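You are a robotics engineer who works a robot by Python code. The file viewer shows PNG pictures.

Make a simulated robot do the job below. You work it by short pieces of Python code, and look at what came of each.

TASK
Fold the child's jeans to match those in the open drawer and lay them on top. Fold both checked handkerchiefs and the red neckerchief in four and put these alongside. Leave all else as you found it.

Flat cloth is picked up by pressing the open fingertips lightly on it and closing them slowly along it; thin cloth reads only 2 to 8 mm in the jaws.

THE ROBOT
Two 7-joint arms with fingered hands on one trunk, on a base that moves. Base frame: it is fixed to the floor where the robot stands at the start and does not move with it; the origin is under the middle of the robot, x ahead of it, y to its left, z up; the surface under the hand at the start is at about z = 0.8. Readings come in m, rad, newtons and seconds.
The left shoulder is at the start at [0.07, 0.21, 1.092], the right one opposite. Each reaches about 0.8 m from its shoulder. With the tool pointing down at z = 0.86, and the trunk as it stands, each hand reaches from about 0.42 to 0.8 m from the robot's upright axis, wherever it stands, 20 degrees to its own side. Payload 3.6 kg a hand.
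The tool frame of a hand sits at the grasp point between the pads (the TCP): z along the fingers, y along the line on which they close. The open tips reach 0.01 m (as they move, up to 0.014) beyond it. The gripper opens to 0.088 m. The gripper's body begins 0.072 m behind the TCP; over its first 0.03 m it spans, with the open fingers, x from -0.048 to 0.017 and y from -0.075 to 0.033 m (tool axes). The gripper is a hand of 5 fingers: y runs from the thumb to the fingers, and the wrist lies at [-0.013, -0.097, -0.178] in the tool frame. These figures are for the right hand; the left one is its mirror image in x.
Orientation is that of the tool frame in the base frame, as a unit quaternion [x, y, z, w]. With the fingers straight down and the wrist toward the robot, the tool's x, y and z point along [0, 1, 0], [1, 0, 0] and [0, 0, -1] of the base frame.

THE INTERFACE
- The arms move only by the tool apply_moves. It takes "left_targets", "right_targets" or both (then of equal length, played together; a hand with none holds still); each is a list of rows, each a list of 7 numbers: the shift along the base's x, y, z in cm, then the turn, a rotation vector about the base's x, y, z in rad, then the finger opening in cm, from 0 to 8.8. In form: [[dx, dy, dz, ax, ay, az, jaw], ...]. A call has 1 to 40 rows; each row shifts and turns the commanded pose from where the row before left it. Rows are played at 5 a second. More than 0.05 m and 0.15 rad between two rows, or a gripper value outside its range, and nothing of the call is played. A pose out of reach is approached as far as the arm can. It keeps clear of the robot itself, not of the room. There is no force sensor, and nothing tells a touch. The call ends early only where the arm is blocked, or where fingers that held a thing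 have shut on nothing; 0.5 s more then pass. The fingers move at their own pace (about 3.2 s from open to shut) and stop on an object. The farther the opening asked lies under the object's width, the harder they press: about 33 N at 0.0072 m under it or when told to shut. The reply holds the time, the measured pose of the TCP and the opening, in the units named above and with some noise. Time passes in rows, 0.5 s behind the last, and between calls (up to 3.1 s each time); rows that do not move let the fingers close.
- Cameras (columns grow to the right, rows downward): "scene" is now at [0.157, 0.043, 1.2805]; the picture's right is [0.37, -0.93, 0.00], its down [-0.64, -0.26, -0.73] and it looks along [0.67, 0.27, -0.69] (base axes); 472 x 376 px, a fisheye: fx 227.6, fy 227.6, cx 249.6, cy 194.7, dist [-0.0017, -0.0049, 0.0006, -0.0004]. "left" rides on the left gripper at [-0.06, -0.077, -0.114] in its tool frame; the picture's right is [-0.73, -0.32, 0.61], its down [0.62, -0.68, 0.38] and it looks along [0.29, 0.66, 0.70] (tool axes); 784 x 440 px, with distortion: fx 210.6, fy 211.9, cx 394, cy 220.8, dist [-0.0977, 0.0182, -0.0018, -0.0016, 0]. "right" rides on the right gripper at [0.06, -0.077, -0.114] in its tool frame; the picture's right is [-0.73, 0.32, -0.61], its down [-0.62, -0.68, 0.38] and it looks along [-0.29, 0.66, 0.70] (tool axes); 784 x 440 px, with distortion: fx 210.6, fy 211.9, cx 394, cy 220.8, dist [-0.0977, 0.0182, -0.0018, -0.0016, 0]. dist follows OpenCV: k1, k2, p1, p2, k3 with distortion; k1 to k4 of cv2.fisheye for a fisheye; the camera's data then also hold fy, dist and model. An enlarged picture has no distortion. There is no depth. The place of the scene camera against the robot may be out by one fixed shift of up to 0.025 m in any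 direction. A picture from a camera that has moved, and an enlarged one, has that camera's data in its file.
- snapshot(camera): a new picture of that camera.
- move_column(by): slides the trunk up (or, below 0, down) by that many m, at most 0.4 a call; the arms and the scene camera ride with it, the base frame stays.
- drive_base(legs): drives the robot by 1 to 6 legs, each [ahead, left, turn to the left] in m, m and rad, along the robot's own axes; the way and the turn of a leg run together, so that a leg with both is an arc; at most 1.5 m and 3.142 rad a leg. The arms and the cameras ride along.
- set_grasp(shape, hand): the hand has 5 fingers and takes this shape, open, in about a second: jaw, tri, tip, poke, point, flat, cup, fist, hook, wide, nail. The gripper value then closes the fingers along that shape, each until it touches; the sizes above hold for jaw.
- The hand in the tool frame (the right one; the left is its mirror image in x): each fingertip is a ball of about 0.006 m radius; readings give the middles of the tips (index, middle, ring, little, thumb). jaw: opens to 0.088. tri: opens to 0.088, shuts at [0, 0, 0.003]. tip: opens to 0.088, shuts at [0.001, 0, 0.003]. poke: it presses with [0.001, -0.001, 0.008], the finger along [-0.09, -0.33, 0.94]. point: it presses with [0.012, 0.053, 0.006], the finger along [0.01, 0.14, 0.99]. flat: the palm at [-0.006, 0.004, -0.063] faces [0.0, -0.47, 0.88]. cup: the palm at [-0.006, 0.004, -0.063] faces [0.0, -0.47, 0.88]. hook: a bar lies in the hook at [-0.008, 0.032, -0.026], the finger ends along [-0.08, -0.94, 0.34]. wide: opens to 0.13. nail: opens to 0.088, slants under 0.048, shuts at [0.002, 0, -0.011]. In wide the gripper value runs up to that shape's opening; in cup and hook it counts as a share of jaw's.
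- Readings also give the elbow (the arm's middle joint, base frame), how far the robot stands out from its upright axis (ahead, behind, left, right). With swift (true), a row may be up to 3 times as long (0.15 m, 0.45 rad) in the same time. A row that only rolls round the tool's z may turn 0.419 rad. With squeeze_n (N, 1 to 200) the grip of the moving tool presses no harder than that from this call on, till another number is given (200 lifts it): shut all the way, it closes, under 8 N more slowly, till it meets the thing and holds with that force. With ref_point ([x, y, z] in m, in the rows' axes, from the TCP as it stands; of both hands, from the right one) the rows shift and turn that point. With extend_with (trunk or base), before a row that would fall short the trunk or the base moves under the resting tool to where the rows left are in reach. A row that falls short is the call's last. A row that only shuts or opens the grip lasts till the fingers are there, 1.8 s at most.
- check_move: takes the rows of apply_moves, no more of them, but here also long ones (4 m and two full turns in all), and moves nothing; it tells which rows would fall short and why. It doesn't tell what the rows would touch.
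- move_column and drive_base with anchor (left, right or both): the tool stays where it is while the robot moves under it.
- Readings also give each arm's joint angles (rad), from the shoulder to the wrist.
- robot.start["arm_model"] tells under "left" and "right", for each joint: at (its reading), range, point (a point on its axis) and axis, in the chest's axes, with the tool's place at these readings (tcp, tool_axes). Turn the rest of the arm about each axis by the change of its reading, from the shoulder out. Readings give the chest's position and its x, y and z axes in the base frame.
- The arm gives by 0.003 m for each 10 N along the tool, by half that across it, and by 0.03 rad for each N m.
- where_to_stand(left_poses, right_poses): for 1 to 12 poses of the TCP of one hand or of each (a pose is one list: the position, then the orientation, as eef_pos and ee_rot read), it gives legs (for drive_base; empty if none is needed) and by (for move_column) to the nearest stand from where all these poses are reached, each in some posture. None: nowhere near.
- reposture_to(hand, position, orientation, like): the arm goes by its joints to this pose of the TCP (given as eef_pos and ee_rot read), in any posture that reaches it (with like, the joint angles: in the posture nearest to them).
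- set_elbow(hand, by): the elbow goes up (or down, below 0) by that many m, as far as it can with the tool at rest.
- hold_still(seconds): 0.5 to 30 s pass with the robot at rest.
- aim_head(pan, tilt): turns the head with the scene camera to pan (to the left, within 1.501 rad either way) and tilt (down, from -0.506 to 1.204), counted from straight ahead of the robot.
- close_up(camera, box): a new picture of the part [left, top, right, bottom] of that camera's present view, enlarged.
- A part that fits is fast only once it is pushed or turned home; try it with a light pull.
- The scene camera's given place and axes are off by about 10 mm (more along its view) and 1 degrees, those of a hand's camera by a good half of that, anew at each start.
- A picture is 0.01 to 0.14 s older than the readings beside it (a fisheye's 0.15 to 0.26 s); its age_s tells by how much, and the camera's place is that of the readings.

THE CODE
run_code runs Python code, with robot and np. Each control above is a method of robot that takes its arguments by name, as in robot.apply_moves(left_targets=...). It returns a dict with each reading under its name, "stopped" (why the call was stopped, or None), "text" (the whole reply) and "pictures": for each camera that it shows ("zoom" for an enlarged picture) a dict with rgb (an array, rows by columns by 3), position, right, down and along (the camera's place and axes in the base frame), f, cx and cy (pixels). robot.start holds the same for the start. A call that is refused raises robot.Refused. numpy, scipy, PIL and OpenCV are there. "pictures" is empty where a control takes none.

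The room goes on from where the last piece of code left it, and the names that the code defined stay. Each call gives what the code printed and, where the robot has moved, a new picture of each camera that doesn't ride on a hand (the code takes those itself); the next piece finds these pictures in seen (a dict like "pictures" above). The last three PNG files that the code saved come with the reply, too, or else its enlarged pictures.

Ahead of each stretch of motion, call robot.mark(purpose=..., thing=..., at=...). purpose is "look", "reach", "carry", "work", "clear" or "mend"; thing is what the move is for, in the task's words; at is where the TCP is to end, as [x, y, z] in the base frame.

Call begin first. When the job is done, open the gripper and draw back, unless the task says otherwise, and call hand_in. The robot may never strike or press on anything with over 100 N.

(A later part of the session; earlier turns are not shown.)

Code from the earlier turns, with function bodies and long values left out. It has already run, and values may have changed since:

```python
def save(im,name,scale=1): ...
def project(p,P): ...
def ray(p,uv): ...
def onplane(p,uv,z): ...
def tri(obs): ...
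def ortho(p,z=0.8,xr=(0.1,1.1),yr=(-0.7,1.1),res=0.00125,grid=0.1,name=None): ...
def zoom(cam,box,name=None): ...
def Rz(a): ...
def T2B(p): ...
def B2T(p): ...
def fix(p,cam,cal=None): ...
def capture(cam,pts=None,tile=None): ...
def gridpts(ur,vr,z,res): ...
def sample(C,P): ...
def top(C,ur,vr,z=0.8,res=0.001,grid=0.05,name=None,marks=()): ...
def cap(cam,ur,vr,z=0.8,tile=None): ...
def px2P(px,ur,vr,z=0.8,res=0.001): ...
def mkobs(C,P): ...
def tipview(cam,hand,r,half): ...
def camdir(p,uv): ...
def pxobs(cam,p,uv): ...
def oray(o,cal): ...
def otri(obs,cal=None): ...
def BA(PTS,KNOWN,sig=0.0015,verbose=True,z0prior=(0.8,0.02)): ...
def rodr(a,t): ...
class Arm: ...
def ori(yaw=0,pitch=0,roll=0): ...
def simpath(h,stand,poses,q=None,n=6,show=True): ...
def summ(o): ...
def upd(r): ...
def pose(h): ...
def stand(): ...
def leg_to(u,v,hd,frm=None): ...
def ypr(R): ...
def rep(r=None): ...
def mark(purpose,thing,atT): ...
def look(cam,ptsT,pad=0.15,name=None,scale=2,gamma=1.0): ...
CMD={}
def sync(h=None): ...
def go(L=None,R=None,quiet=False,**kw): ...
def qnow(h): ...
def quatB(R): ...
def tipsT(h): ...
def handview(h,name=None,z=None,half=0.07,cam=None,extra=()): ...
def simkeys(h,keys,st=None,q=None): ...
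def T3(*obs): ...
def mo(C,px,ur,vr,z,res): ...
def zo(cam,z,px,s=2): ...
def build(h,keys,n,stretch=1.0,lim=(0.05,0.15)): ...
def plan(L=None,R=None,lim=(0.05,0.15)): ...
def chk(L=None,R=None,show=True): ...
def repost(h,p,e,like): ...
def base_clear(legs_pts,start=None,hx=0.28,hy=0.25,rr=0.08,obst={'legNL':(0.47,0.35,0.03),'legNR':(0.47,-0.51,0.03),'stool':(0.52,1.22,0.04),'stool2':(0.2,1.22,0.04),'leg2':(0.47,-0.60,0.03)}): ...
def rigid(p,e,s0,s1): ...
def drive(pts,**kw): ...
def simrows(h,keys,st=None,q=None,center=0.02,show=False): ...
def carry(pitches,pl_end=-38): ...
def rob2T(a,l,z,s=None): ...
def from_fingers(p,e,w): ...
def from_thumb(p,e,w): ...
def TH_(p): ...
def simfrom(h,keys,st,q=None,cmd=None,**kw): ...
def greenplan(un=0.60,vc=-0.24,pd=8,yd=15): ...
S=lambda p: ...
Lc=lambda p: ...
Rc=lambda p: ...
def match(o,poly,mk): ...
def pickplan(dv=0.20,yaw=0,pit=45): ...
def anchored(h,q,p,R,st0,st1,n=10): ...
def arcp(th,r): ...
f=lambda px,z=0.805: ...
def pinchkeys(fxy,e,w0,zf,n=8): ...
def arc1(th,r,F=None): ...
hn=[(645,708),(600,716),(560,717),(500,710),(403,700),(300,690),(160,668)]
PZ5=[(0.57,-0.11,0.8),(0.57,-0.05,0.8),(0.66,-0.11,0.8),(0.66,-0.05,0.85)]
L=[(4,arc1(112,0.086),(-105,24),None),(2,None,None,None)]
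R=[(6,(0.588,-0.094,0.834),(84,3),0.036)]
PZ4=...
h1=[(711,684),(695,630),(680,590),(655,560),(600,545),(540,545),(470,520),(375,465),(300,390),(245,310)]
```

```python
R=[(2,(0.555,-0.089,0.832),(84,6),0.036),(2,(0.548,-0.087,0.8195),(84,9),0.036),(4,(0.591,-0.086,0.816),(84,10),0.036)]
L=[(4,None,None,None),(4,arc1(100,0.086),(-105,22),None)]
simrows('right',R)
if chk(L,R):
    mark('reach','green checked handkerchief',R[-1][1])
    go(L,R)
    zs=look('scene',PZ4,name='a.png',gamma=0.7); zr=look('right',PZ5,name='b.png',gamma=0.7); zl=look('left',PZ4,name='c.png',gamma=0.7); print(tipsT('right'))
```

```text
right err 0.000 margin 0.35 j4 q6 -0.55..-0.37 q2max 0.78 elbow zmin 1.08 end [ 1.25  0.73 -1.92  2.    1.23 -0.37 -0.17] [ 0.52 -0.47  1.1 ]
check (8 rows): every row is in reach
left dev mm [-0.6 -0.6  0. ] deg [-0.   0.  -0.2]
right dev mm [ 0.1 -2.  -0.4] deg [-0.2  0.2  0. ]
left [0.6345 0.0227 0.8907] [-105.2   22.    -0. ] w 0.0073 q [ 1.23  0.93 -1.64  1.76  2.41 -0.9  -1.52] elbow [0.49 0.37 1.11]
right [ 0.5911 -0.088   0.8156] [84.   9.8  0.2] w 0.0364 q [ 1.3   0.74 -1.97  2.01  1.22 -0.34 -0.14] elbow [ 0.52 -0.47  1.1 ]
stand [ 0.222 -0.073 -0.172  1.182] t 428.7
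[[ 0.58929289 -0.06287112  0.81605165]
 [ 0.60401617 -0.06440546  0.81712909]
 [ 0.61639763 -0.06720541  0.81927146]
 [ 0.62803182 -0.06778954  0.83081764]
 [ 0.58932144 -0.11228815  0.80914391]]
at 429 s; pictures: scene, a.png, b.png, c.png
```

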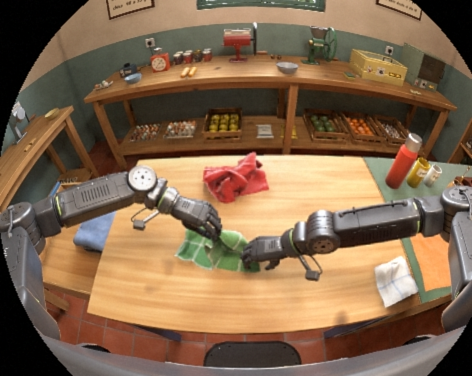

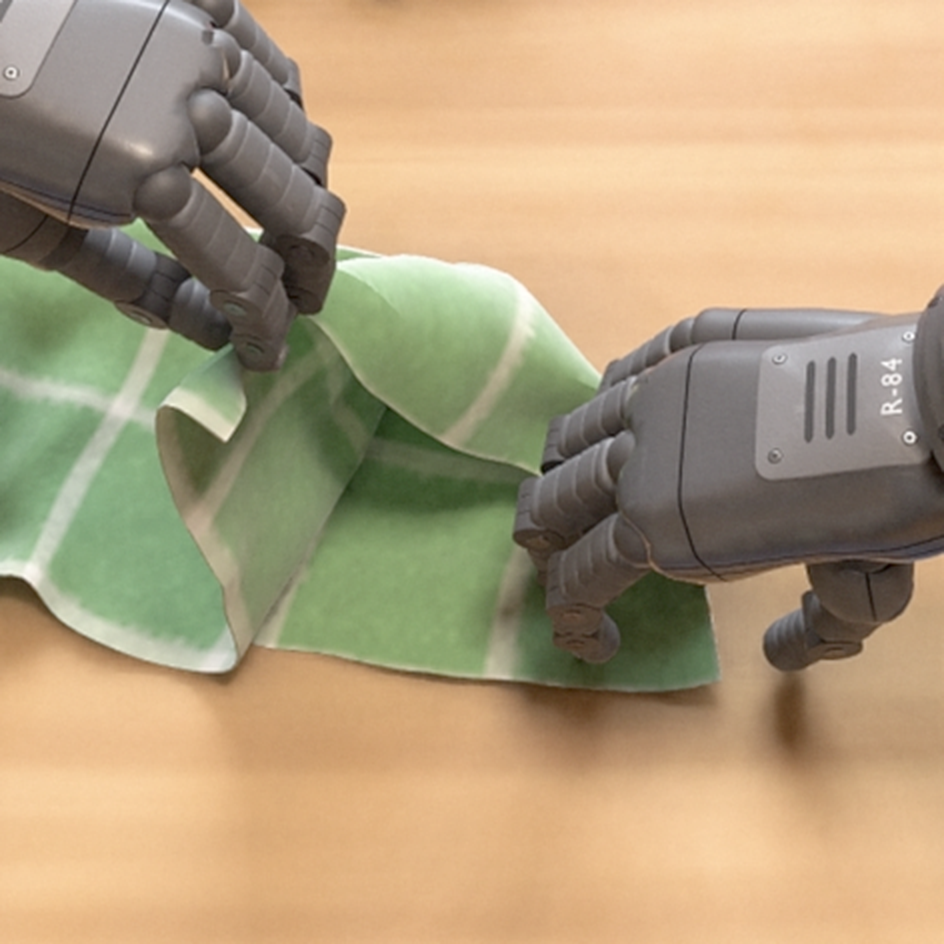

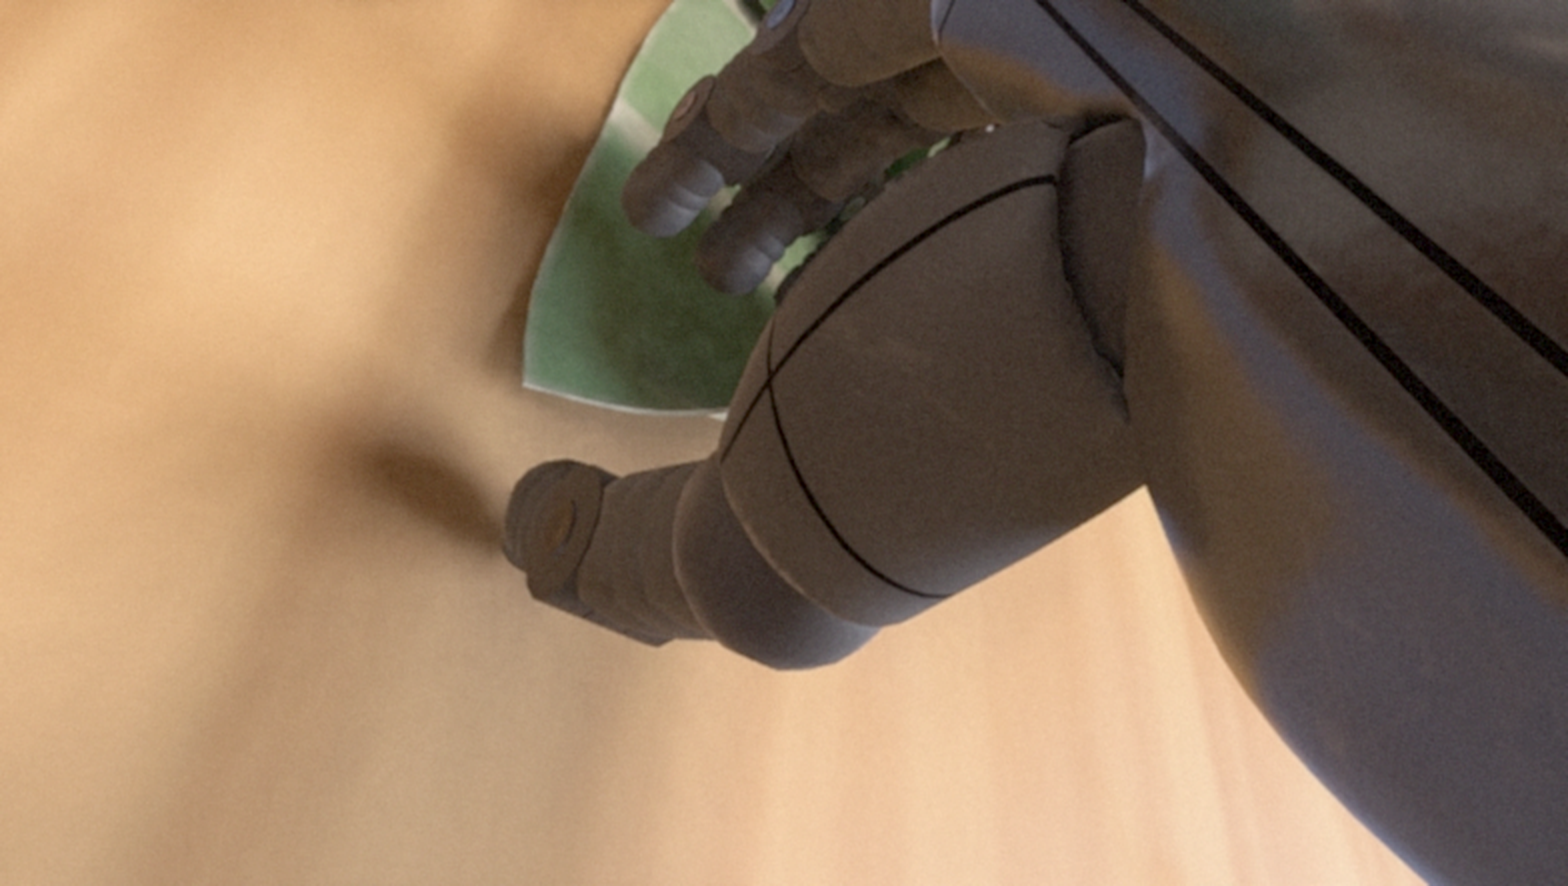

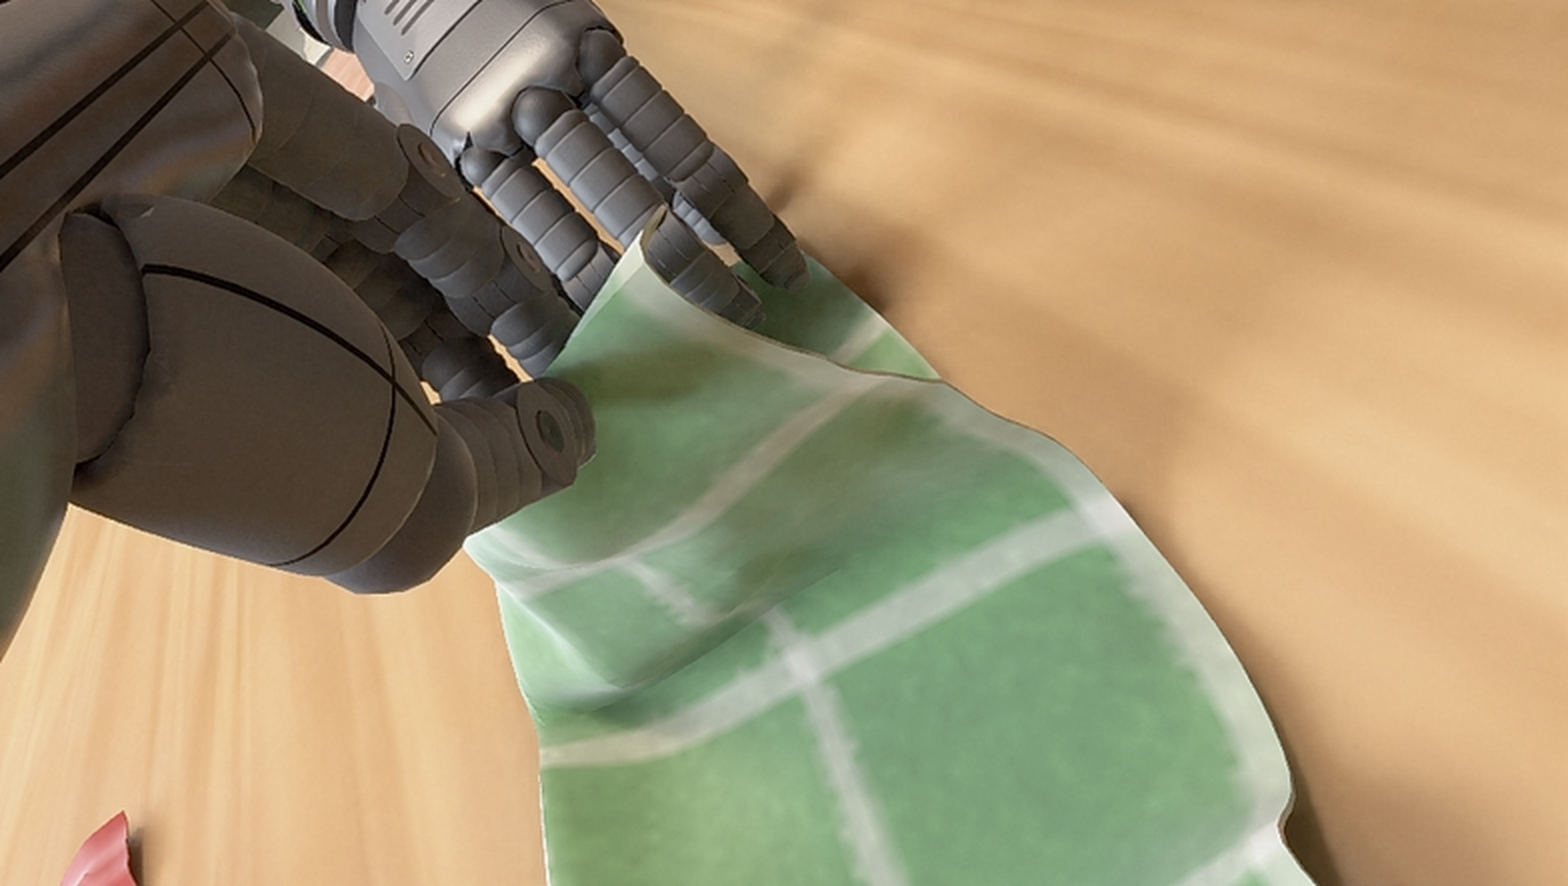

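```python
print('1st corner',T3(S((719,679)),Rc((524,385))), match(Rc((640,411)),[(719,679),(712,630),(706,585)],S))
eR=(84,3); wR=0.033
fR=np.array([0.5975,-0.0590,0.8068])
P0=from_fingers(fR,eR,wR); P1=from_fingers(fR+[0,-0.002,-0.0008],eR,0.0)
R=[(3,P0,eR,wR),(1,None,None,None),(9,P1,eR,0.0),(2,None,None,None),(3,P1+[0.001,0.001,0.026],(82,3),0.0)]
if chk(None,R):
    mark('reach','green checked handkerchief',P1)
    go(None,R,squeeze_n=8)
    zs=look('scene',PZ4,name='a.png',gamma=0.7); zr=look('right',PZ5,name='b.png',gamma=0.7); zl=look('left',PZ4,name='c.png',gamma=0.7)
```

```text
1st corner (array([ 0.581, -0.094,  0.803]), array([0.8, 0.8])) (array([ 0.595, -0.093,  0.809]), array([0.1, 0.1]))
check (18 rows): every row is in reach
right dev mm [-0.1 -0.9 -0.1] deg [-0.  -0.1 -0. ]
left [0.6349 0.0233 0.8909] [-105.2   22.1   -0. ] w 0.0073 q [ 1.23  0.93 -1.64  1.75  2.41 -0.9  -1.52] elbow [0.49 0.37 1.11]
right [ 0.5977 -0.067   0.8348] [82.   3.  -0.1] w 0.0073 q [ 1.32  0.64 -1.88  2.03  1.11 -0.56  0.09] elbow [ 0.54 -0.44  1.11]
stand [ 0.222 -0.073 -0.172  1.182] t 433.2
at 433 s; pictures: scene, a.png, b.png, c.png
```

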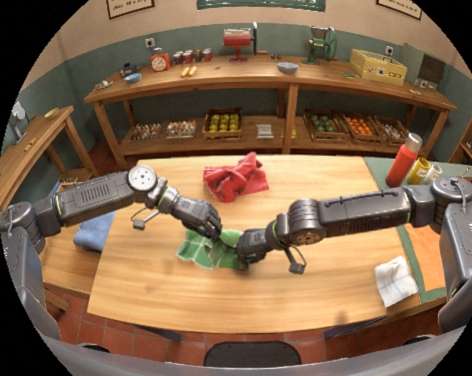

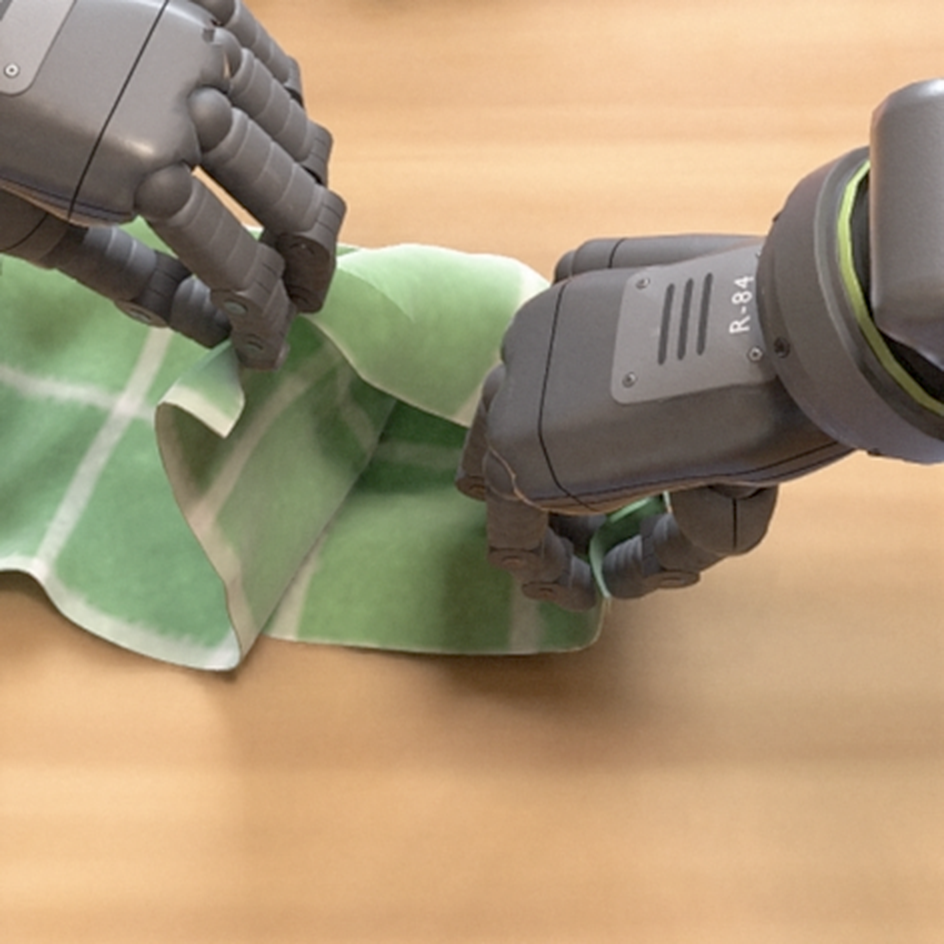

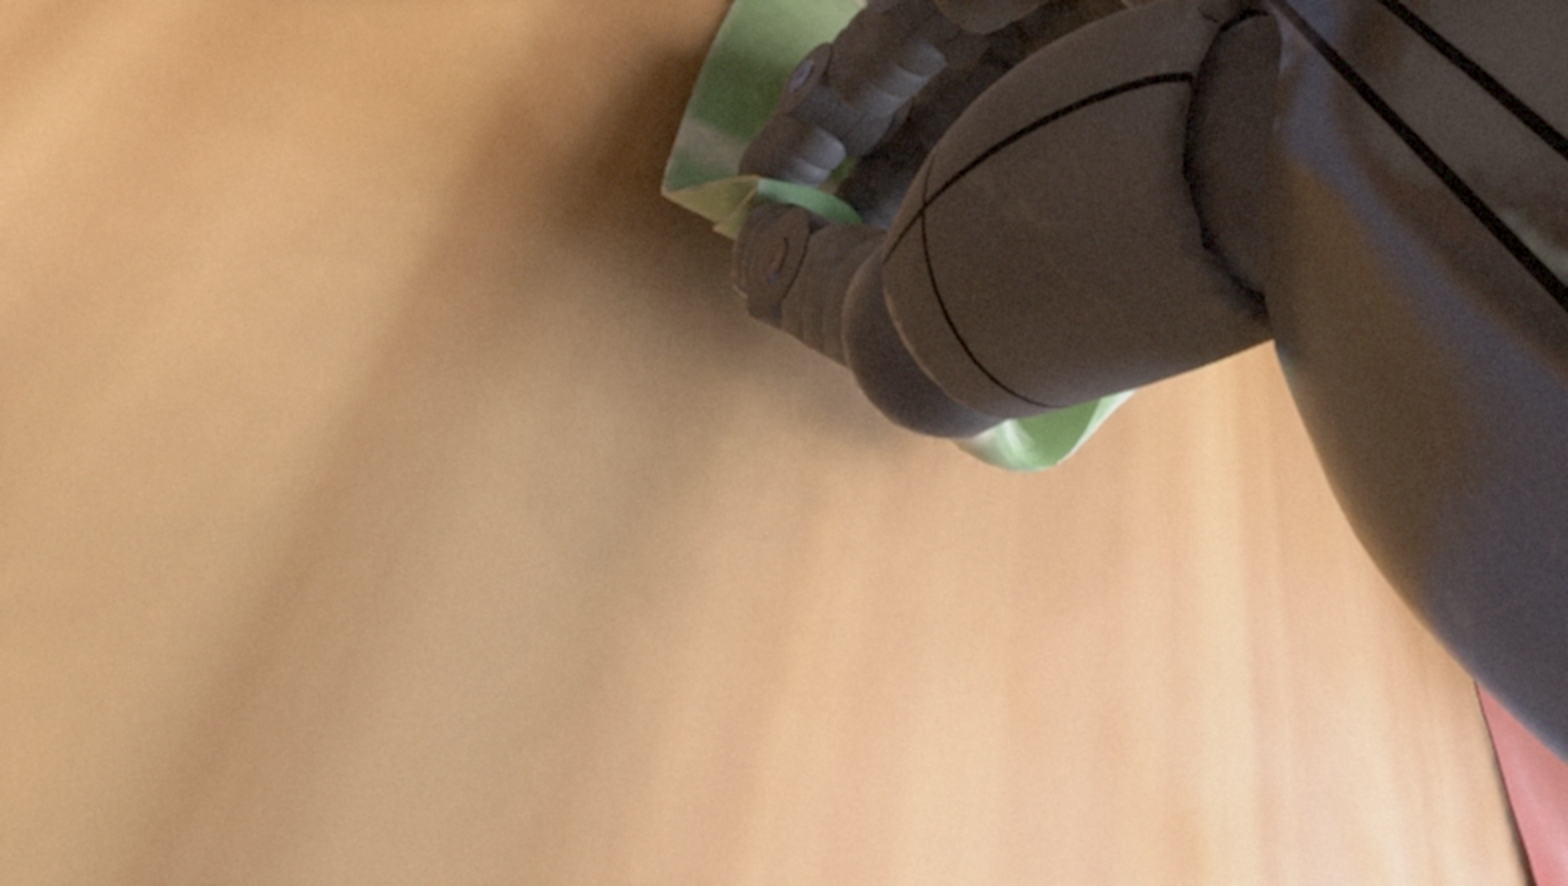

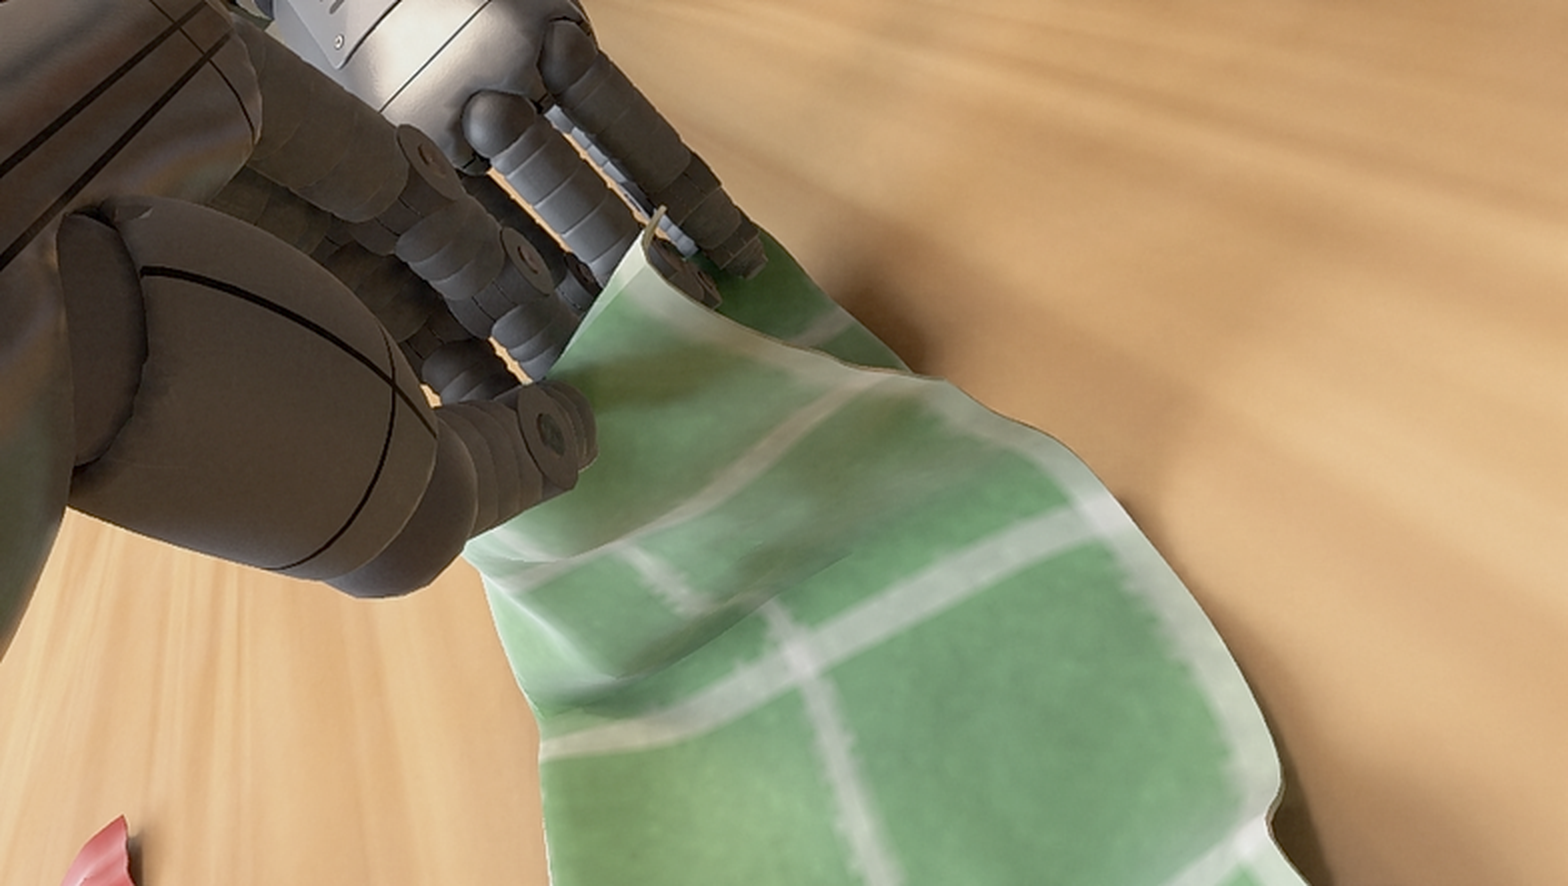

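```python
F1=np.array([0.629,0.016,0.806]); F2=np.array([0.616,0.016,0.806])
L=[(2,arc1(118,0.086),(-105,25),None),(2,arc1(137,0.086),(-105,28),None),(2,arc1(153,0.087),(-106,30),None),(2,(0.650,0.097,0.829),(-106,31),None)]
R=[(2,arc1(34,0.088,F2),(81,3),None),(2,arc1(50,0.088,F2),(79,2),None),(2,arc1(66,0.088,F2),(77,1),None),(2,arc1(80,0.087,F2),(76,0),None)]
for a,b in zip(L,R): print(np.round(a[1],3),np.round(b[1],3))
simrows('left',L); simrows('right',R)
if chk(L,R):
    mark('work','green checked handkerchief',L[-1][1])
    go(L,R)
    PZ6=[(0.58,-0.02,0.8),(0.60,0.15,0.8),(0.72,-0.04,0.8),(0.74,0.13,0.84),(0.62,0,0.9)]
    zs=look('scene',PZ6,name='a.png',gamma=0.7); zr=look('right',PZ6,name='b.png',gamma=0.7); zl=look('left',PZ6,name='c.png',gamma=0.7)
```

```text
[0.64  0.055 0.882] [ 0.596 -0.054  0.855]
[0.646 0.076 0.865] [ 0.6   -0.038  0.873]
[0.65  0.091 0.845] [ 0.606 -0.018  0.886]
[0.65  0.097 0.829] [0.612 0.001 0.892]
left err 0.000 margin 0.18 j6 q6 -1.23..-0.96 q2max 0.97 elbow zmin 1.06 end [ 0.97  0.9  -1.47  1.34  2.58 -1.23 -1.93] [0.47 0.36 1.06]
right err 0.000 margin 0.46 j4 q6 -0.80..-0.59 q2max 0.62 elbow zmin 1.11 end [ 1.38  0.41 -1.74  1.96  1.1  -0.8   0.35] [ 0.57 -0.38  1.12]
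check (8 rows): every row is in reach
left dev mm [-0.   0.2  0.2] deg [-0.  -0.1  0.1]
right dev mm [-0.3  0.1 -0.4] deg [ 0.1 -0.1 -0.1]
left [0.65   0.0972 0.8292] [-1.06e+02  3.10e+01  1.00e-01] w 0.0073 q [ 0.99  0.91 -1.51  1.37  2.59 -1.2  -1.94] elbow [0.47 0.36 1.07]
right [0.6115 0.0015 0.8913] [75.9  0.1 -0.1] w 0.0073 q [ 1.39  0.42 -1.75  1.98  1.08 -0.79  0.38] elbow [ 0.57 -0.38  1.12]
stand [ 0.222 -0.074 -0.172  1.183] t 435.8
at 436 s; pictures: scene, a.png, b.png, c.png
```

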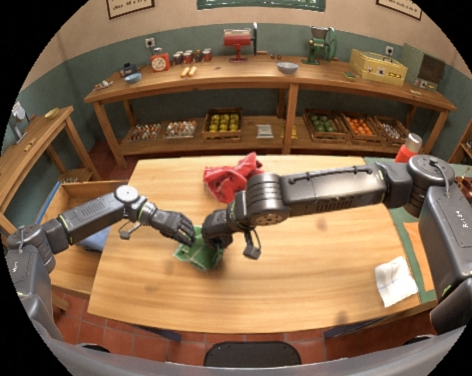

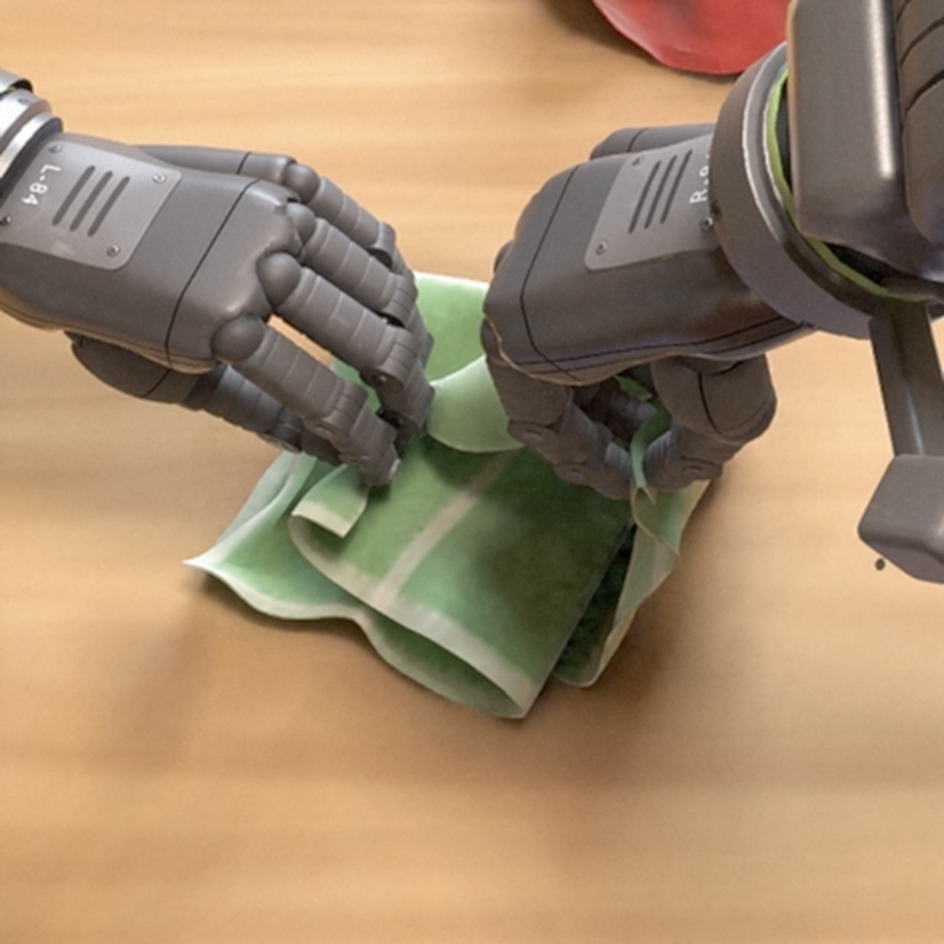

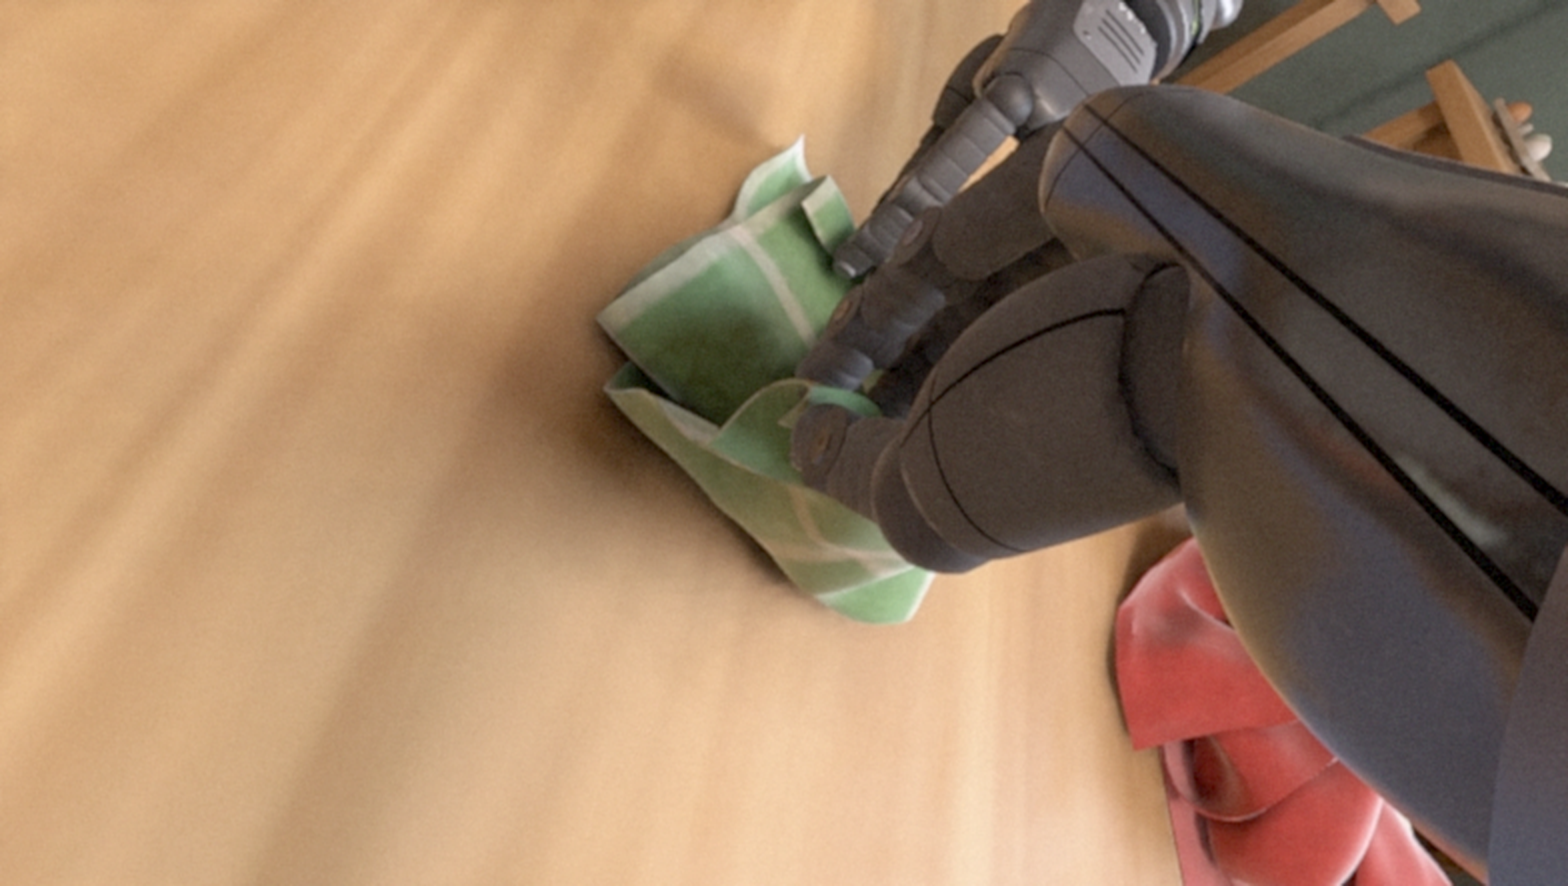

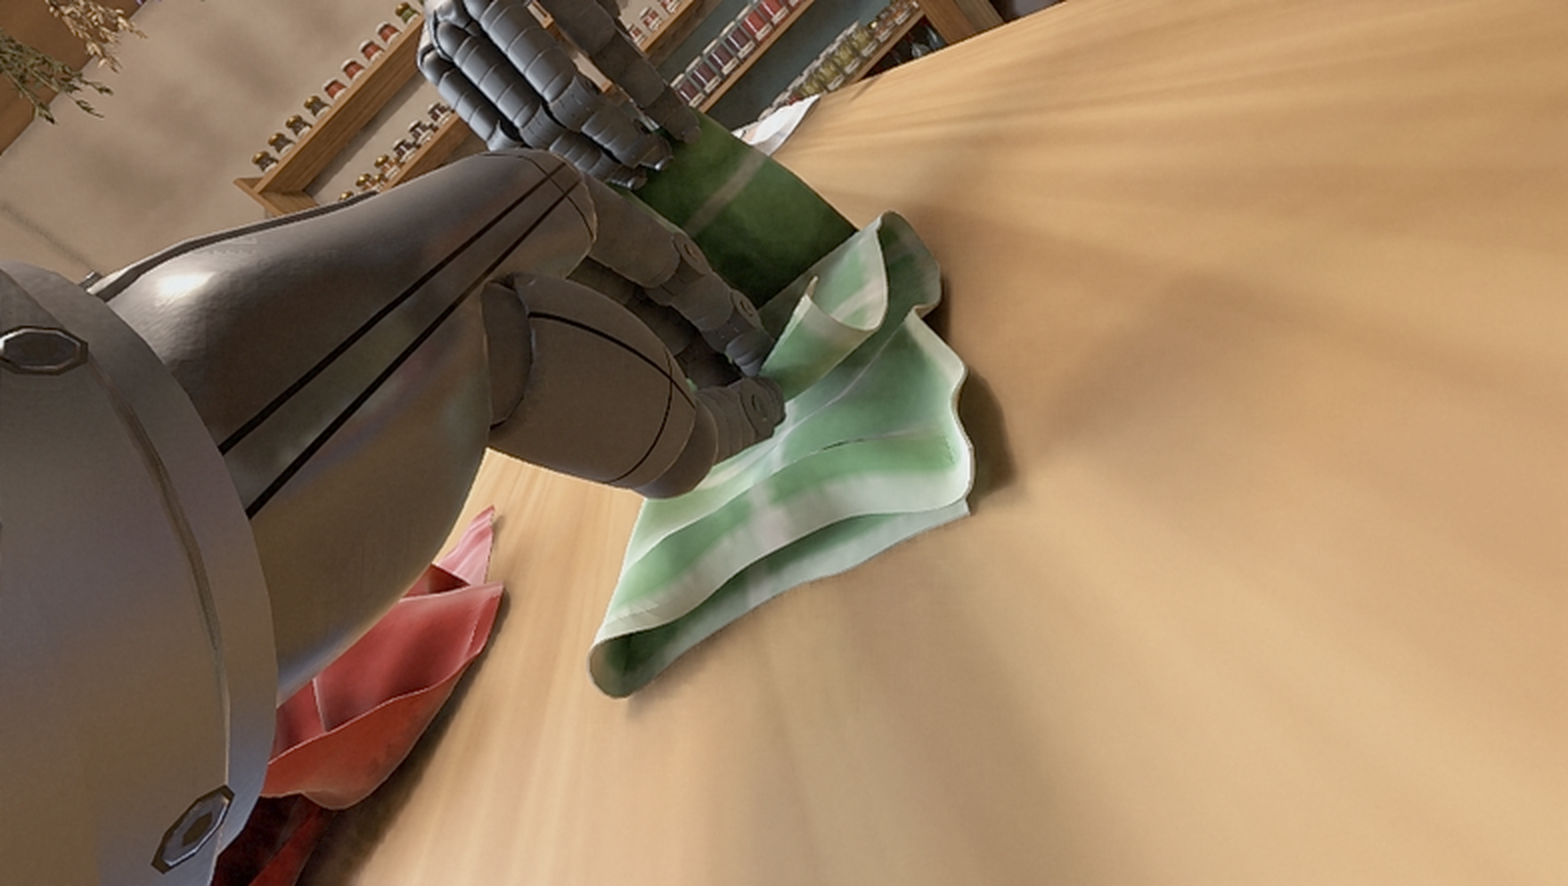

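```python
print('inner fold',T3(S((525,715)),Rc((597,322))))
print('3rd corner',T3(S((183,562)),Rc((802,135))))
print('2nd apex',T3(S((292,515)),Rc((828,176))),'2nd corner',T3(S((343,538)),Rc((801,206)),Lc((816,277))))
print('2nd quarter',T3(S((380,602)),Rc((735,235))))
print('3rd 3/4',T3(S((358,622)),Lc((965,372))))
print('1st fold',T3(S((590,685)),Rc((604,390))))
fl=lambda px,z: B2T(onplane(fix(zl,'left'),np.array(px)/2-0.5,z))
print('4th corner',fl((970,513),0.802),'4th mid',fl((760,600),0.802),'far',fl((625,697),0.803))
```

```text
inner fold (array([0.578, 0.043, 0.809]), array([0.8, 0.8]))
3rd corner (array([0.622, 0.146, 0.813]), array([1.4, 1.4]))
2nd apex (array([0.624, 0.108, 0.838]), array([1.2, 1.2])) 2nd corner (array([0.618, 0.093, 0.838]), array([0.8, 1.6, 1. ]))
2nd quarter (array([0.607, 0.085, 0.818]), array([1.5, 1.5]))
3rd 3/4 (array([0.611, 0.099, 0.793]), array([2.6, 2.6]))
1st fold (array([0.587, 0.026, 0.808]), array([0.8, 0.8]))
4th corner [0.63201858 0.14477538 0.802     ] 4th mid [0.68101461 0.11966456 0.802     ] far [0.72479634 0.11090505 0.803     ]
at 436 s; pictures: none, as the robot has not moved
```

```python
eL=(-108,31)
PLd=np.array([0.648,0.104,0.8255]); thL=PLd+ori(*eL)@np.array([0,-0.006,0.002])
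nrm=np.array([np.cos(np.radians(68)),np.sin(np.radians(68)),0]); F2=np.array([0.603,0.026,0.806])
L=[(2,PLd,eL,0.0),(3,from_thumb(thL+0.004*nrm,eL,0.022),eL,0.022),(1,None,None,None),(3,from_thumb(thL+0.045*nrm+[0,0,0.008],(-108,22),0.022),(-108,22),0.022),(4,(0.67,0.235,0.885),(-98,12),0.022)]
R=[(8,None,None,None),(2,arc1(98,0.084,F2)+[0.005,-0.002,0],(73,-2),None),(3,arc1(128,0.084,F2),(70,-6),None)]
simrows('left',L); simrows('right',R)
if chk(L,R):
    mark('work','green checked handkerchief',R[-1][1])
    go(L,R)
    zs=look('scene',PZ6,name='a.png',gamma=0.7); zr=look('right',PZ6,name='b.png',gamma=0.7); zl=look('left',PZ6,name='c.png',gamma=0.7)
```

```text
left err 0.000 margin 0.13 j6 q6 -1.28..-1.26 q2max 1.17 elbow zmin 1.07 end [ 1.18  1.17 -1.51  1.42  2.37 -1.28 -1.73] [0.43 0.41 1.13]
right err 0.000 margin 0.49 j6 q6 -0.92..-0.79 q2max 0.41 elbow zmin 1.11 end [ 1.35  0.11 -1.73  1.68  1.09 -0.92  0.48] [ 0.59 -0.29  1.11]
check (13 rows): every row is in reach
left dev mm [-0.5 -0.2  0.8] deg [ 0.  -0.  -0.1]
right dev mm [-0.5 -0.6 -0.7] deg [-0.1  0.1 -0.1]
left [0.6695 0.2348 0.8858] [-98.1  12.    0. ] w 0.0216 q [ 1.22  1.19 -1.55  1.46  2.37 -1.26 -1.72] elbow [0.42 0.41 1.13]
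right [0.6218 0.0734 0.8715] [69.9 -6.1  0.1] w 0.0073 q [ 1.37  0.12 -1.75  1.71  1.08 -0.91  0.51] elbow [ 0.59 -0.29  1.12]
stand [ 0.222 -0.074 -0.172  1.182] t 439.0
at 439 s; pictures: scene, a.png, b.png, c.png
```

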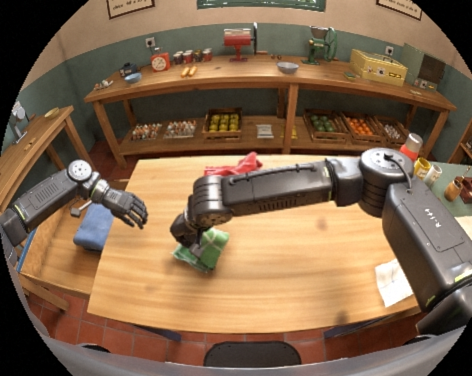

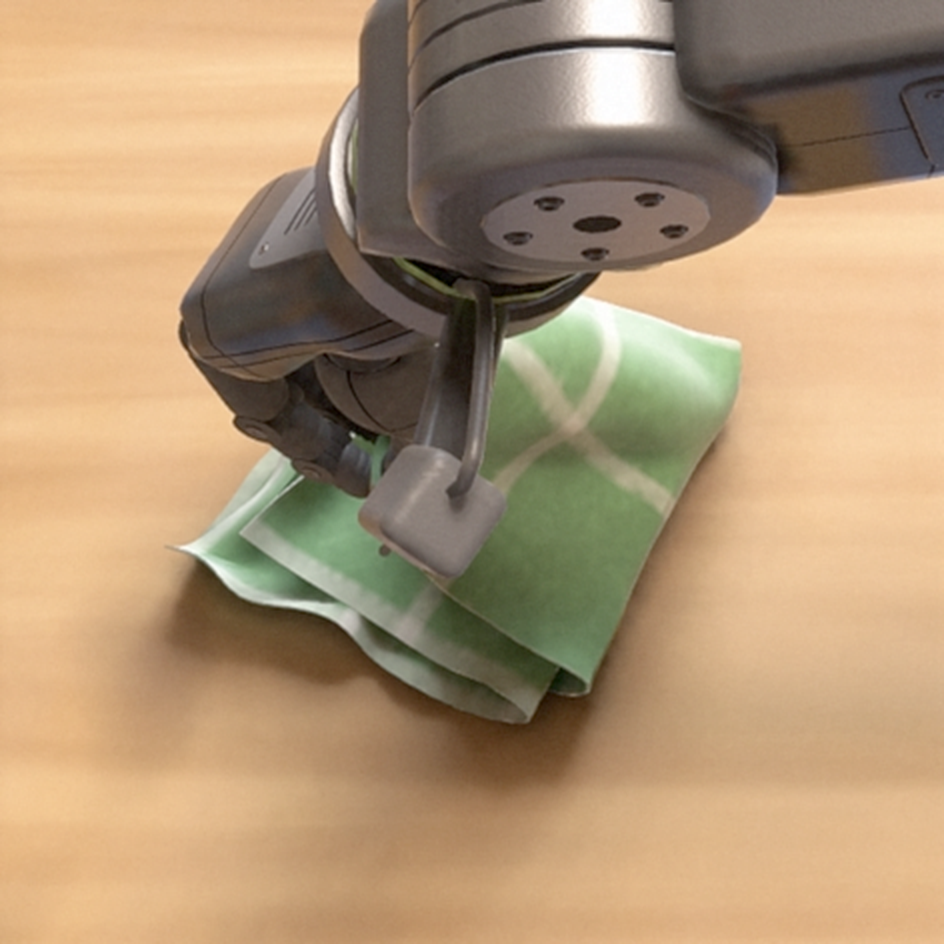

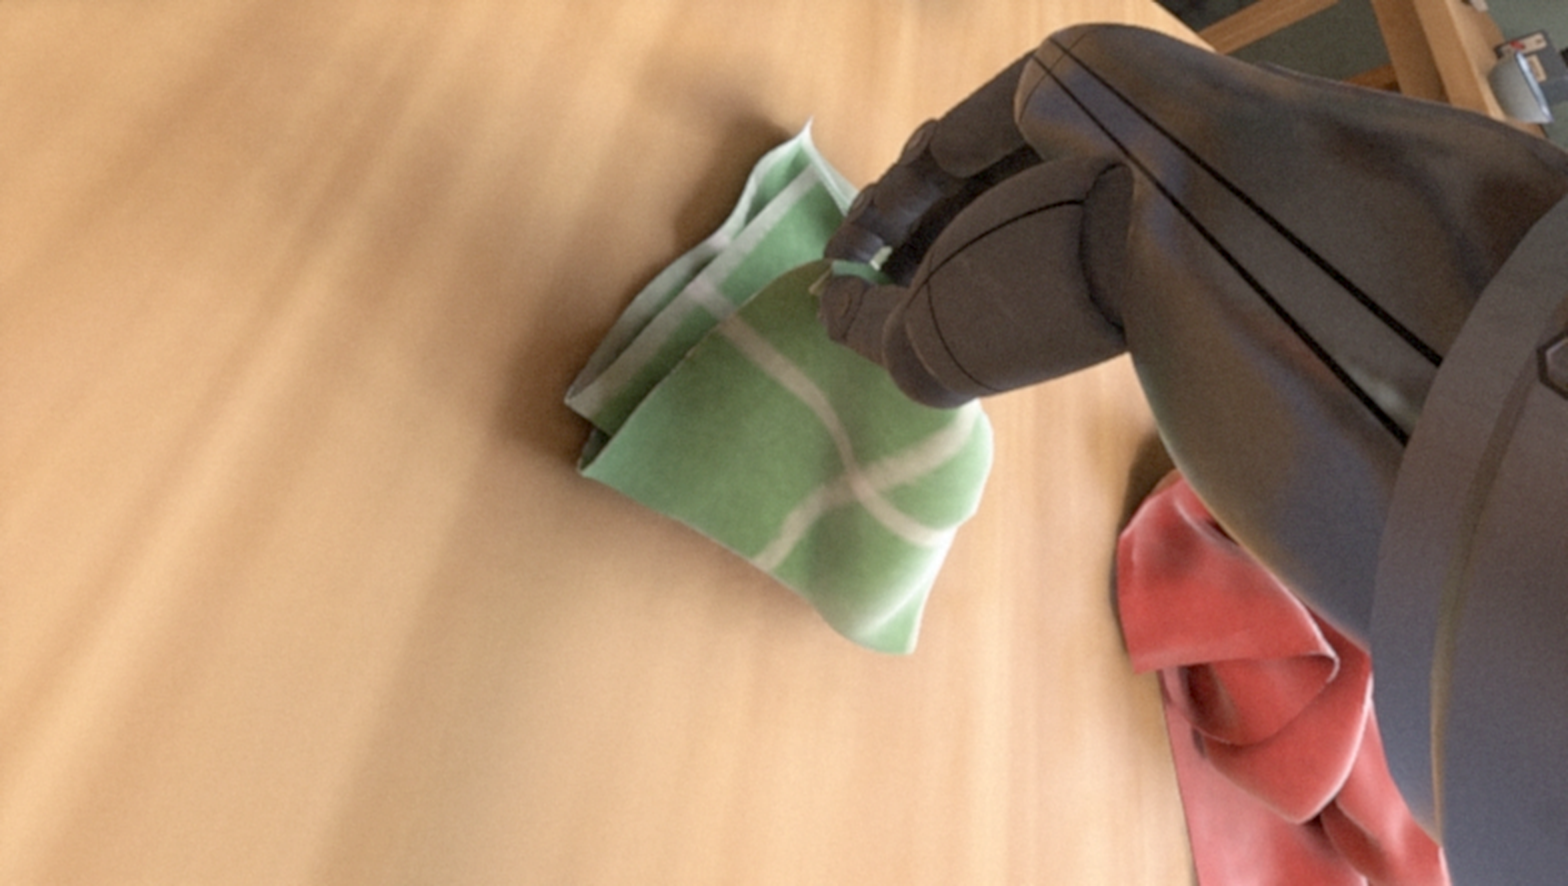

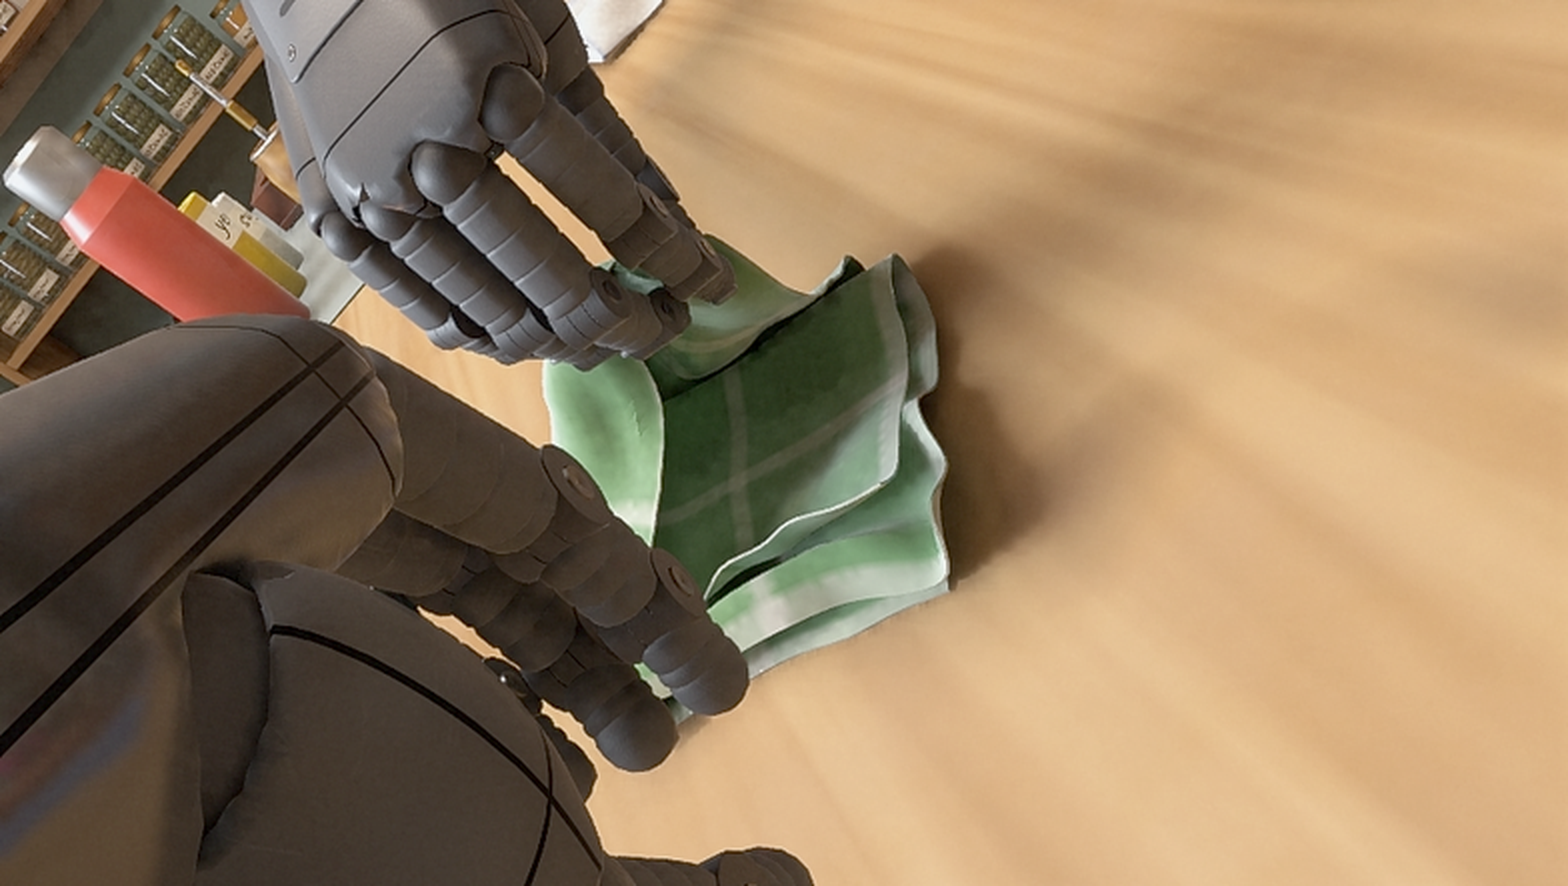

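```python
print('3rd',T3(S((166,547)),Rc((812,117)),Lc((945,570))))
print('2nd',T3(S((243,533)),Rc((813,163)),Lc((885,483))))
print('4th',fl((948,590),0.802))
print('inner fold',T3(S((527,720)),Rc((565,402)),Lc((897,255))))
print('outer fold',T3(S((587,690)),Rc((580,470)),Lc((850,257))))
print('centre-far',T3(S((740,343)),Rc((912,652))))
print('1st quarter x',T3(S((572,428)),Rc((858,482))))
print('2nd hem',fl((790,525),0.822),fl((715,580),0.82))
```

```text
3rd (array([0.629, 0.153, 0.81 ]), array([0.4, 2.2, 1.9]))
2nd (array([0.627, 0.128, 0.821]), array([1.4, 1.2, 0.3]))
4th [0.63385031 0.14972686 0.802     ]
inner fold (array([0.576, 0.042, 0.811]), array([0.3, 1.6, 1.3]))
outer fold (array([0.584, 0.027, 0.814]), array([0.7, 1.9, 2. ]))
centre-far (array([ 0.691, -0.011,  0.814]), array([0.8, 0.8]))
1st quarter x (array([0.649, 0.033, 0.838]), array([0.9, 0.9]))
2nd hem [0.65014153 0.11519286 0.822     ] [0.67474123 0.10568987 0.82      ]
at 439 s; pictures: none, as the robot has not moved
```

```python
L=[(6,(0.65,0.30,0.90),(-70,3),0.012)]
R=[(3,(0.630,0.098,0.853),(68,-8),None),(3,(0.635,0.113,0.836),(67,-9),None)]
simrows('left',L); simrows('right',R)
if chk(L,R):
    mark('work','green checked handkerchief',R[-1][1])
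    go(L,R)
    PZ6=[(0.565,0.02,0.8),(0.61,0.17,0.8),(0.70,-0.02,0.8),(0.74,0.12,0.84)]
    zs=look('scene',PZ6,name='a.png',gamma=0.7); zr=look('right',PZ6,name='b.png',gamma=0.7); zl=look('left',PZ6,name='c.png',gamma=0.7)
```

```text
left err 0.000 margin 0.19 j6 q6 -1.23..-0.97 q2max 1.46 elbow zmin 1.14 end [ 1.25  1.46 -1.56  1.68  2.22 -0.97 -1.33] [0.35 0.44 1.16]
right err 0.000 margin 0.33 j2 q6 -0.91..-0.91 q2max 0.08 elbow zmin 1.10 end [ 1.3  -0.07 -1.77  1.41  1.12 -0.91  0.45] [ 0.58 -0.24  1.1 ]
check (6 rows): every row is in reach
left dev mm [-0.5 -0.3  0.4] deg [ 0.1 -0.1  0.1]
right dev mm [-0.7 -0.7 -0.2] deg [-0.2 -0.3 -0. ]
left [0.6495 0.2997 0.9004] [-69.9   3.    0.2] w 0.0133 q [ 1.24  1.48 -1.54  1.71  2.2  -0.96 -1.3 ] elbow [0.35 0.44 1.16]
right [0.6343 0.1123 0.8358] [66.9 -9.1 -0.3] w 0.0073 q [ 1.27 -0.04 -1.73  1.45  1.07 -0.95  0.46] elbow [ 0.58 -0.24  1.09]
stand [ 0.222 -0.074 -0.172  1.181] t 440.8
at 441 s; pictures: scene, a.png, b.png, c.png
```

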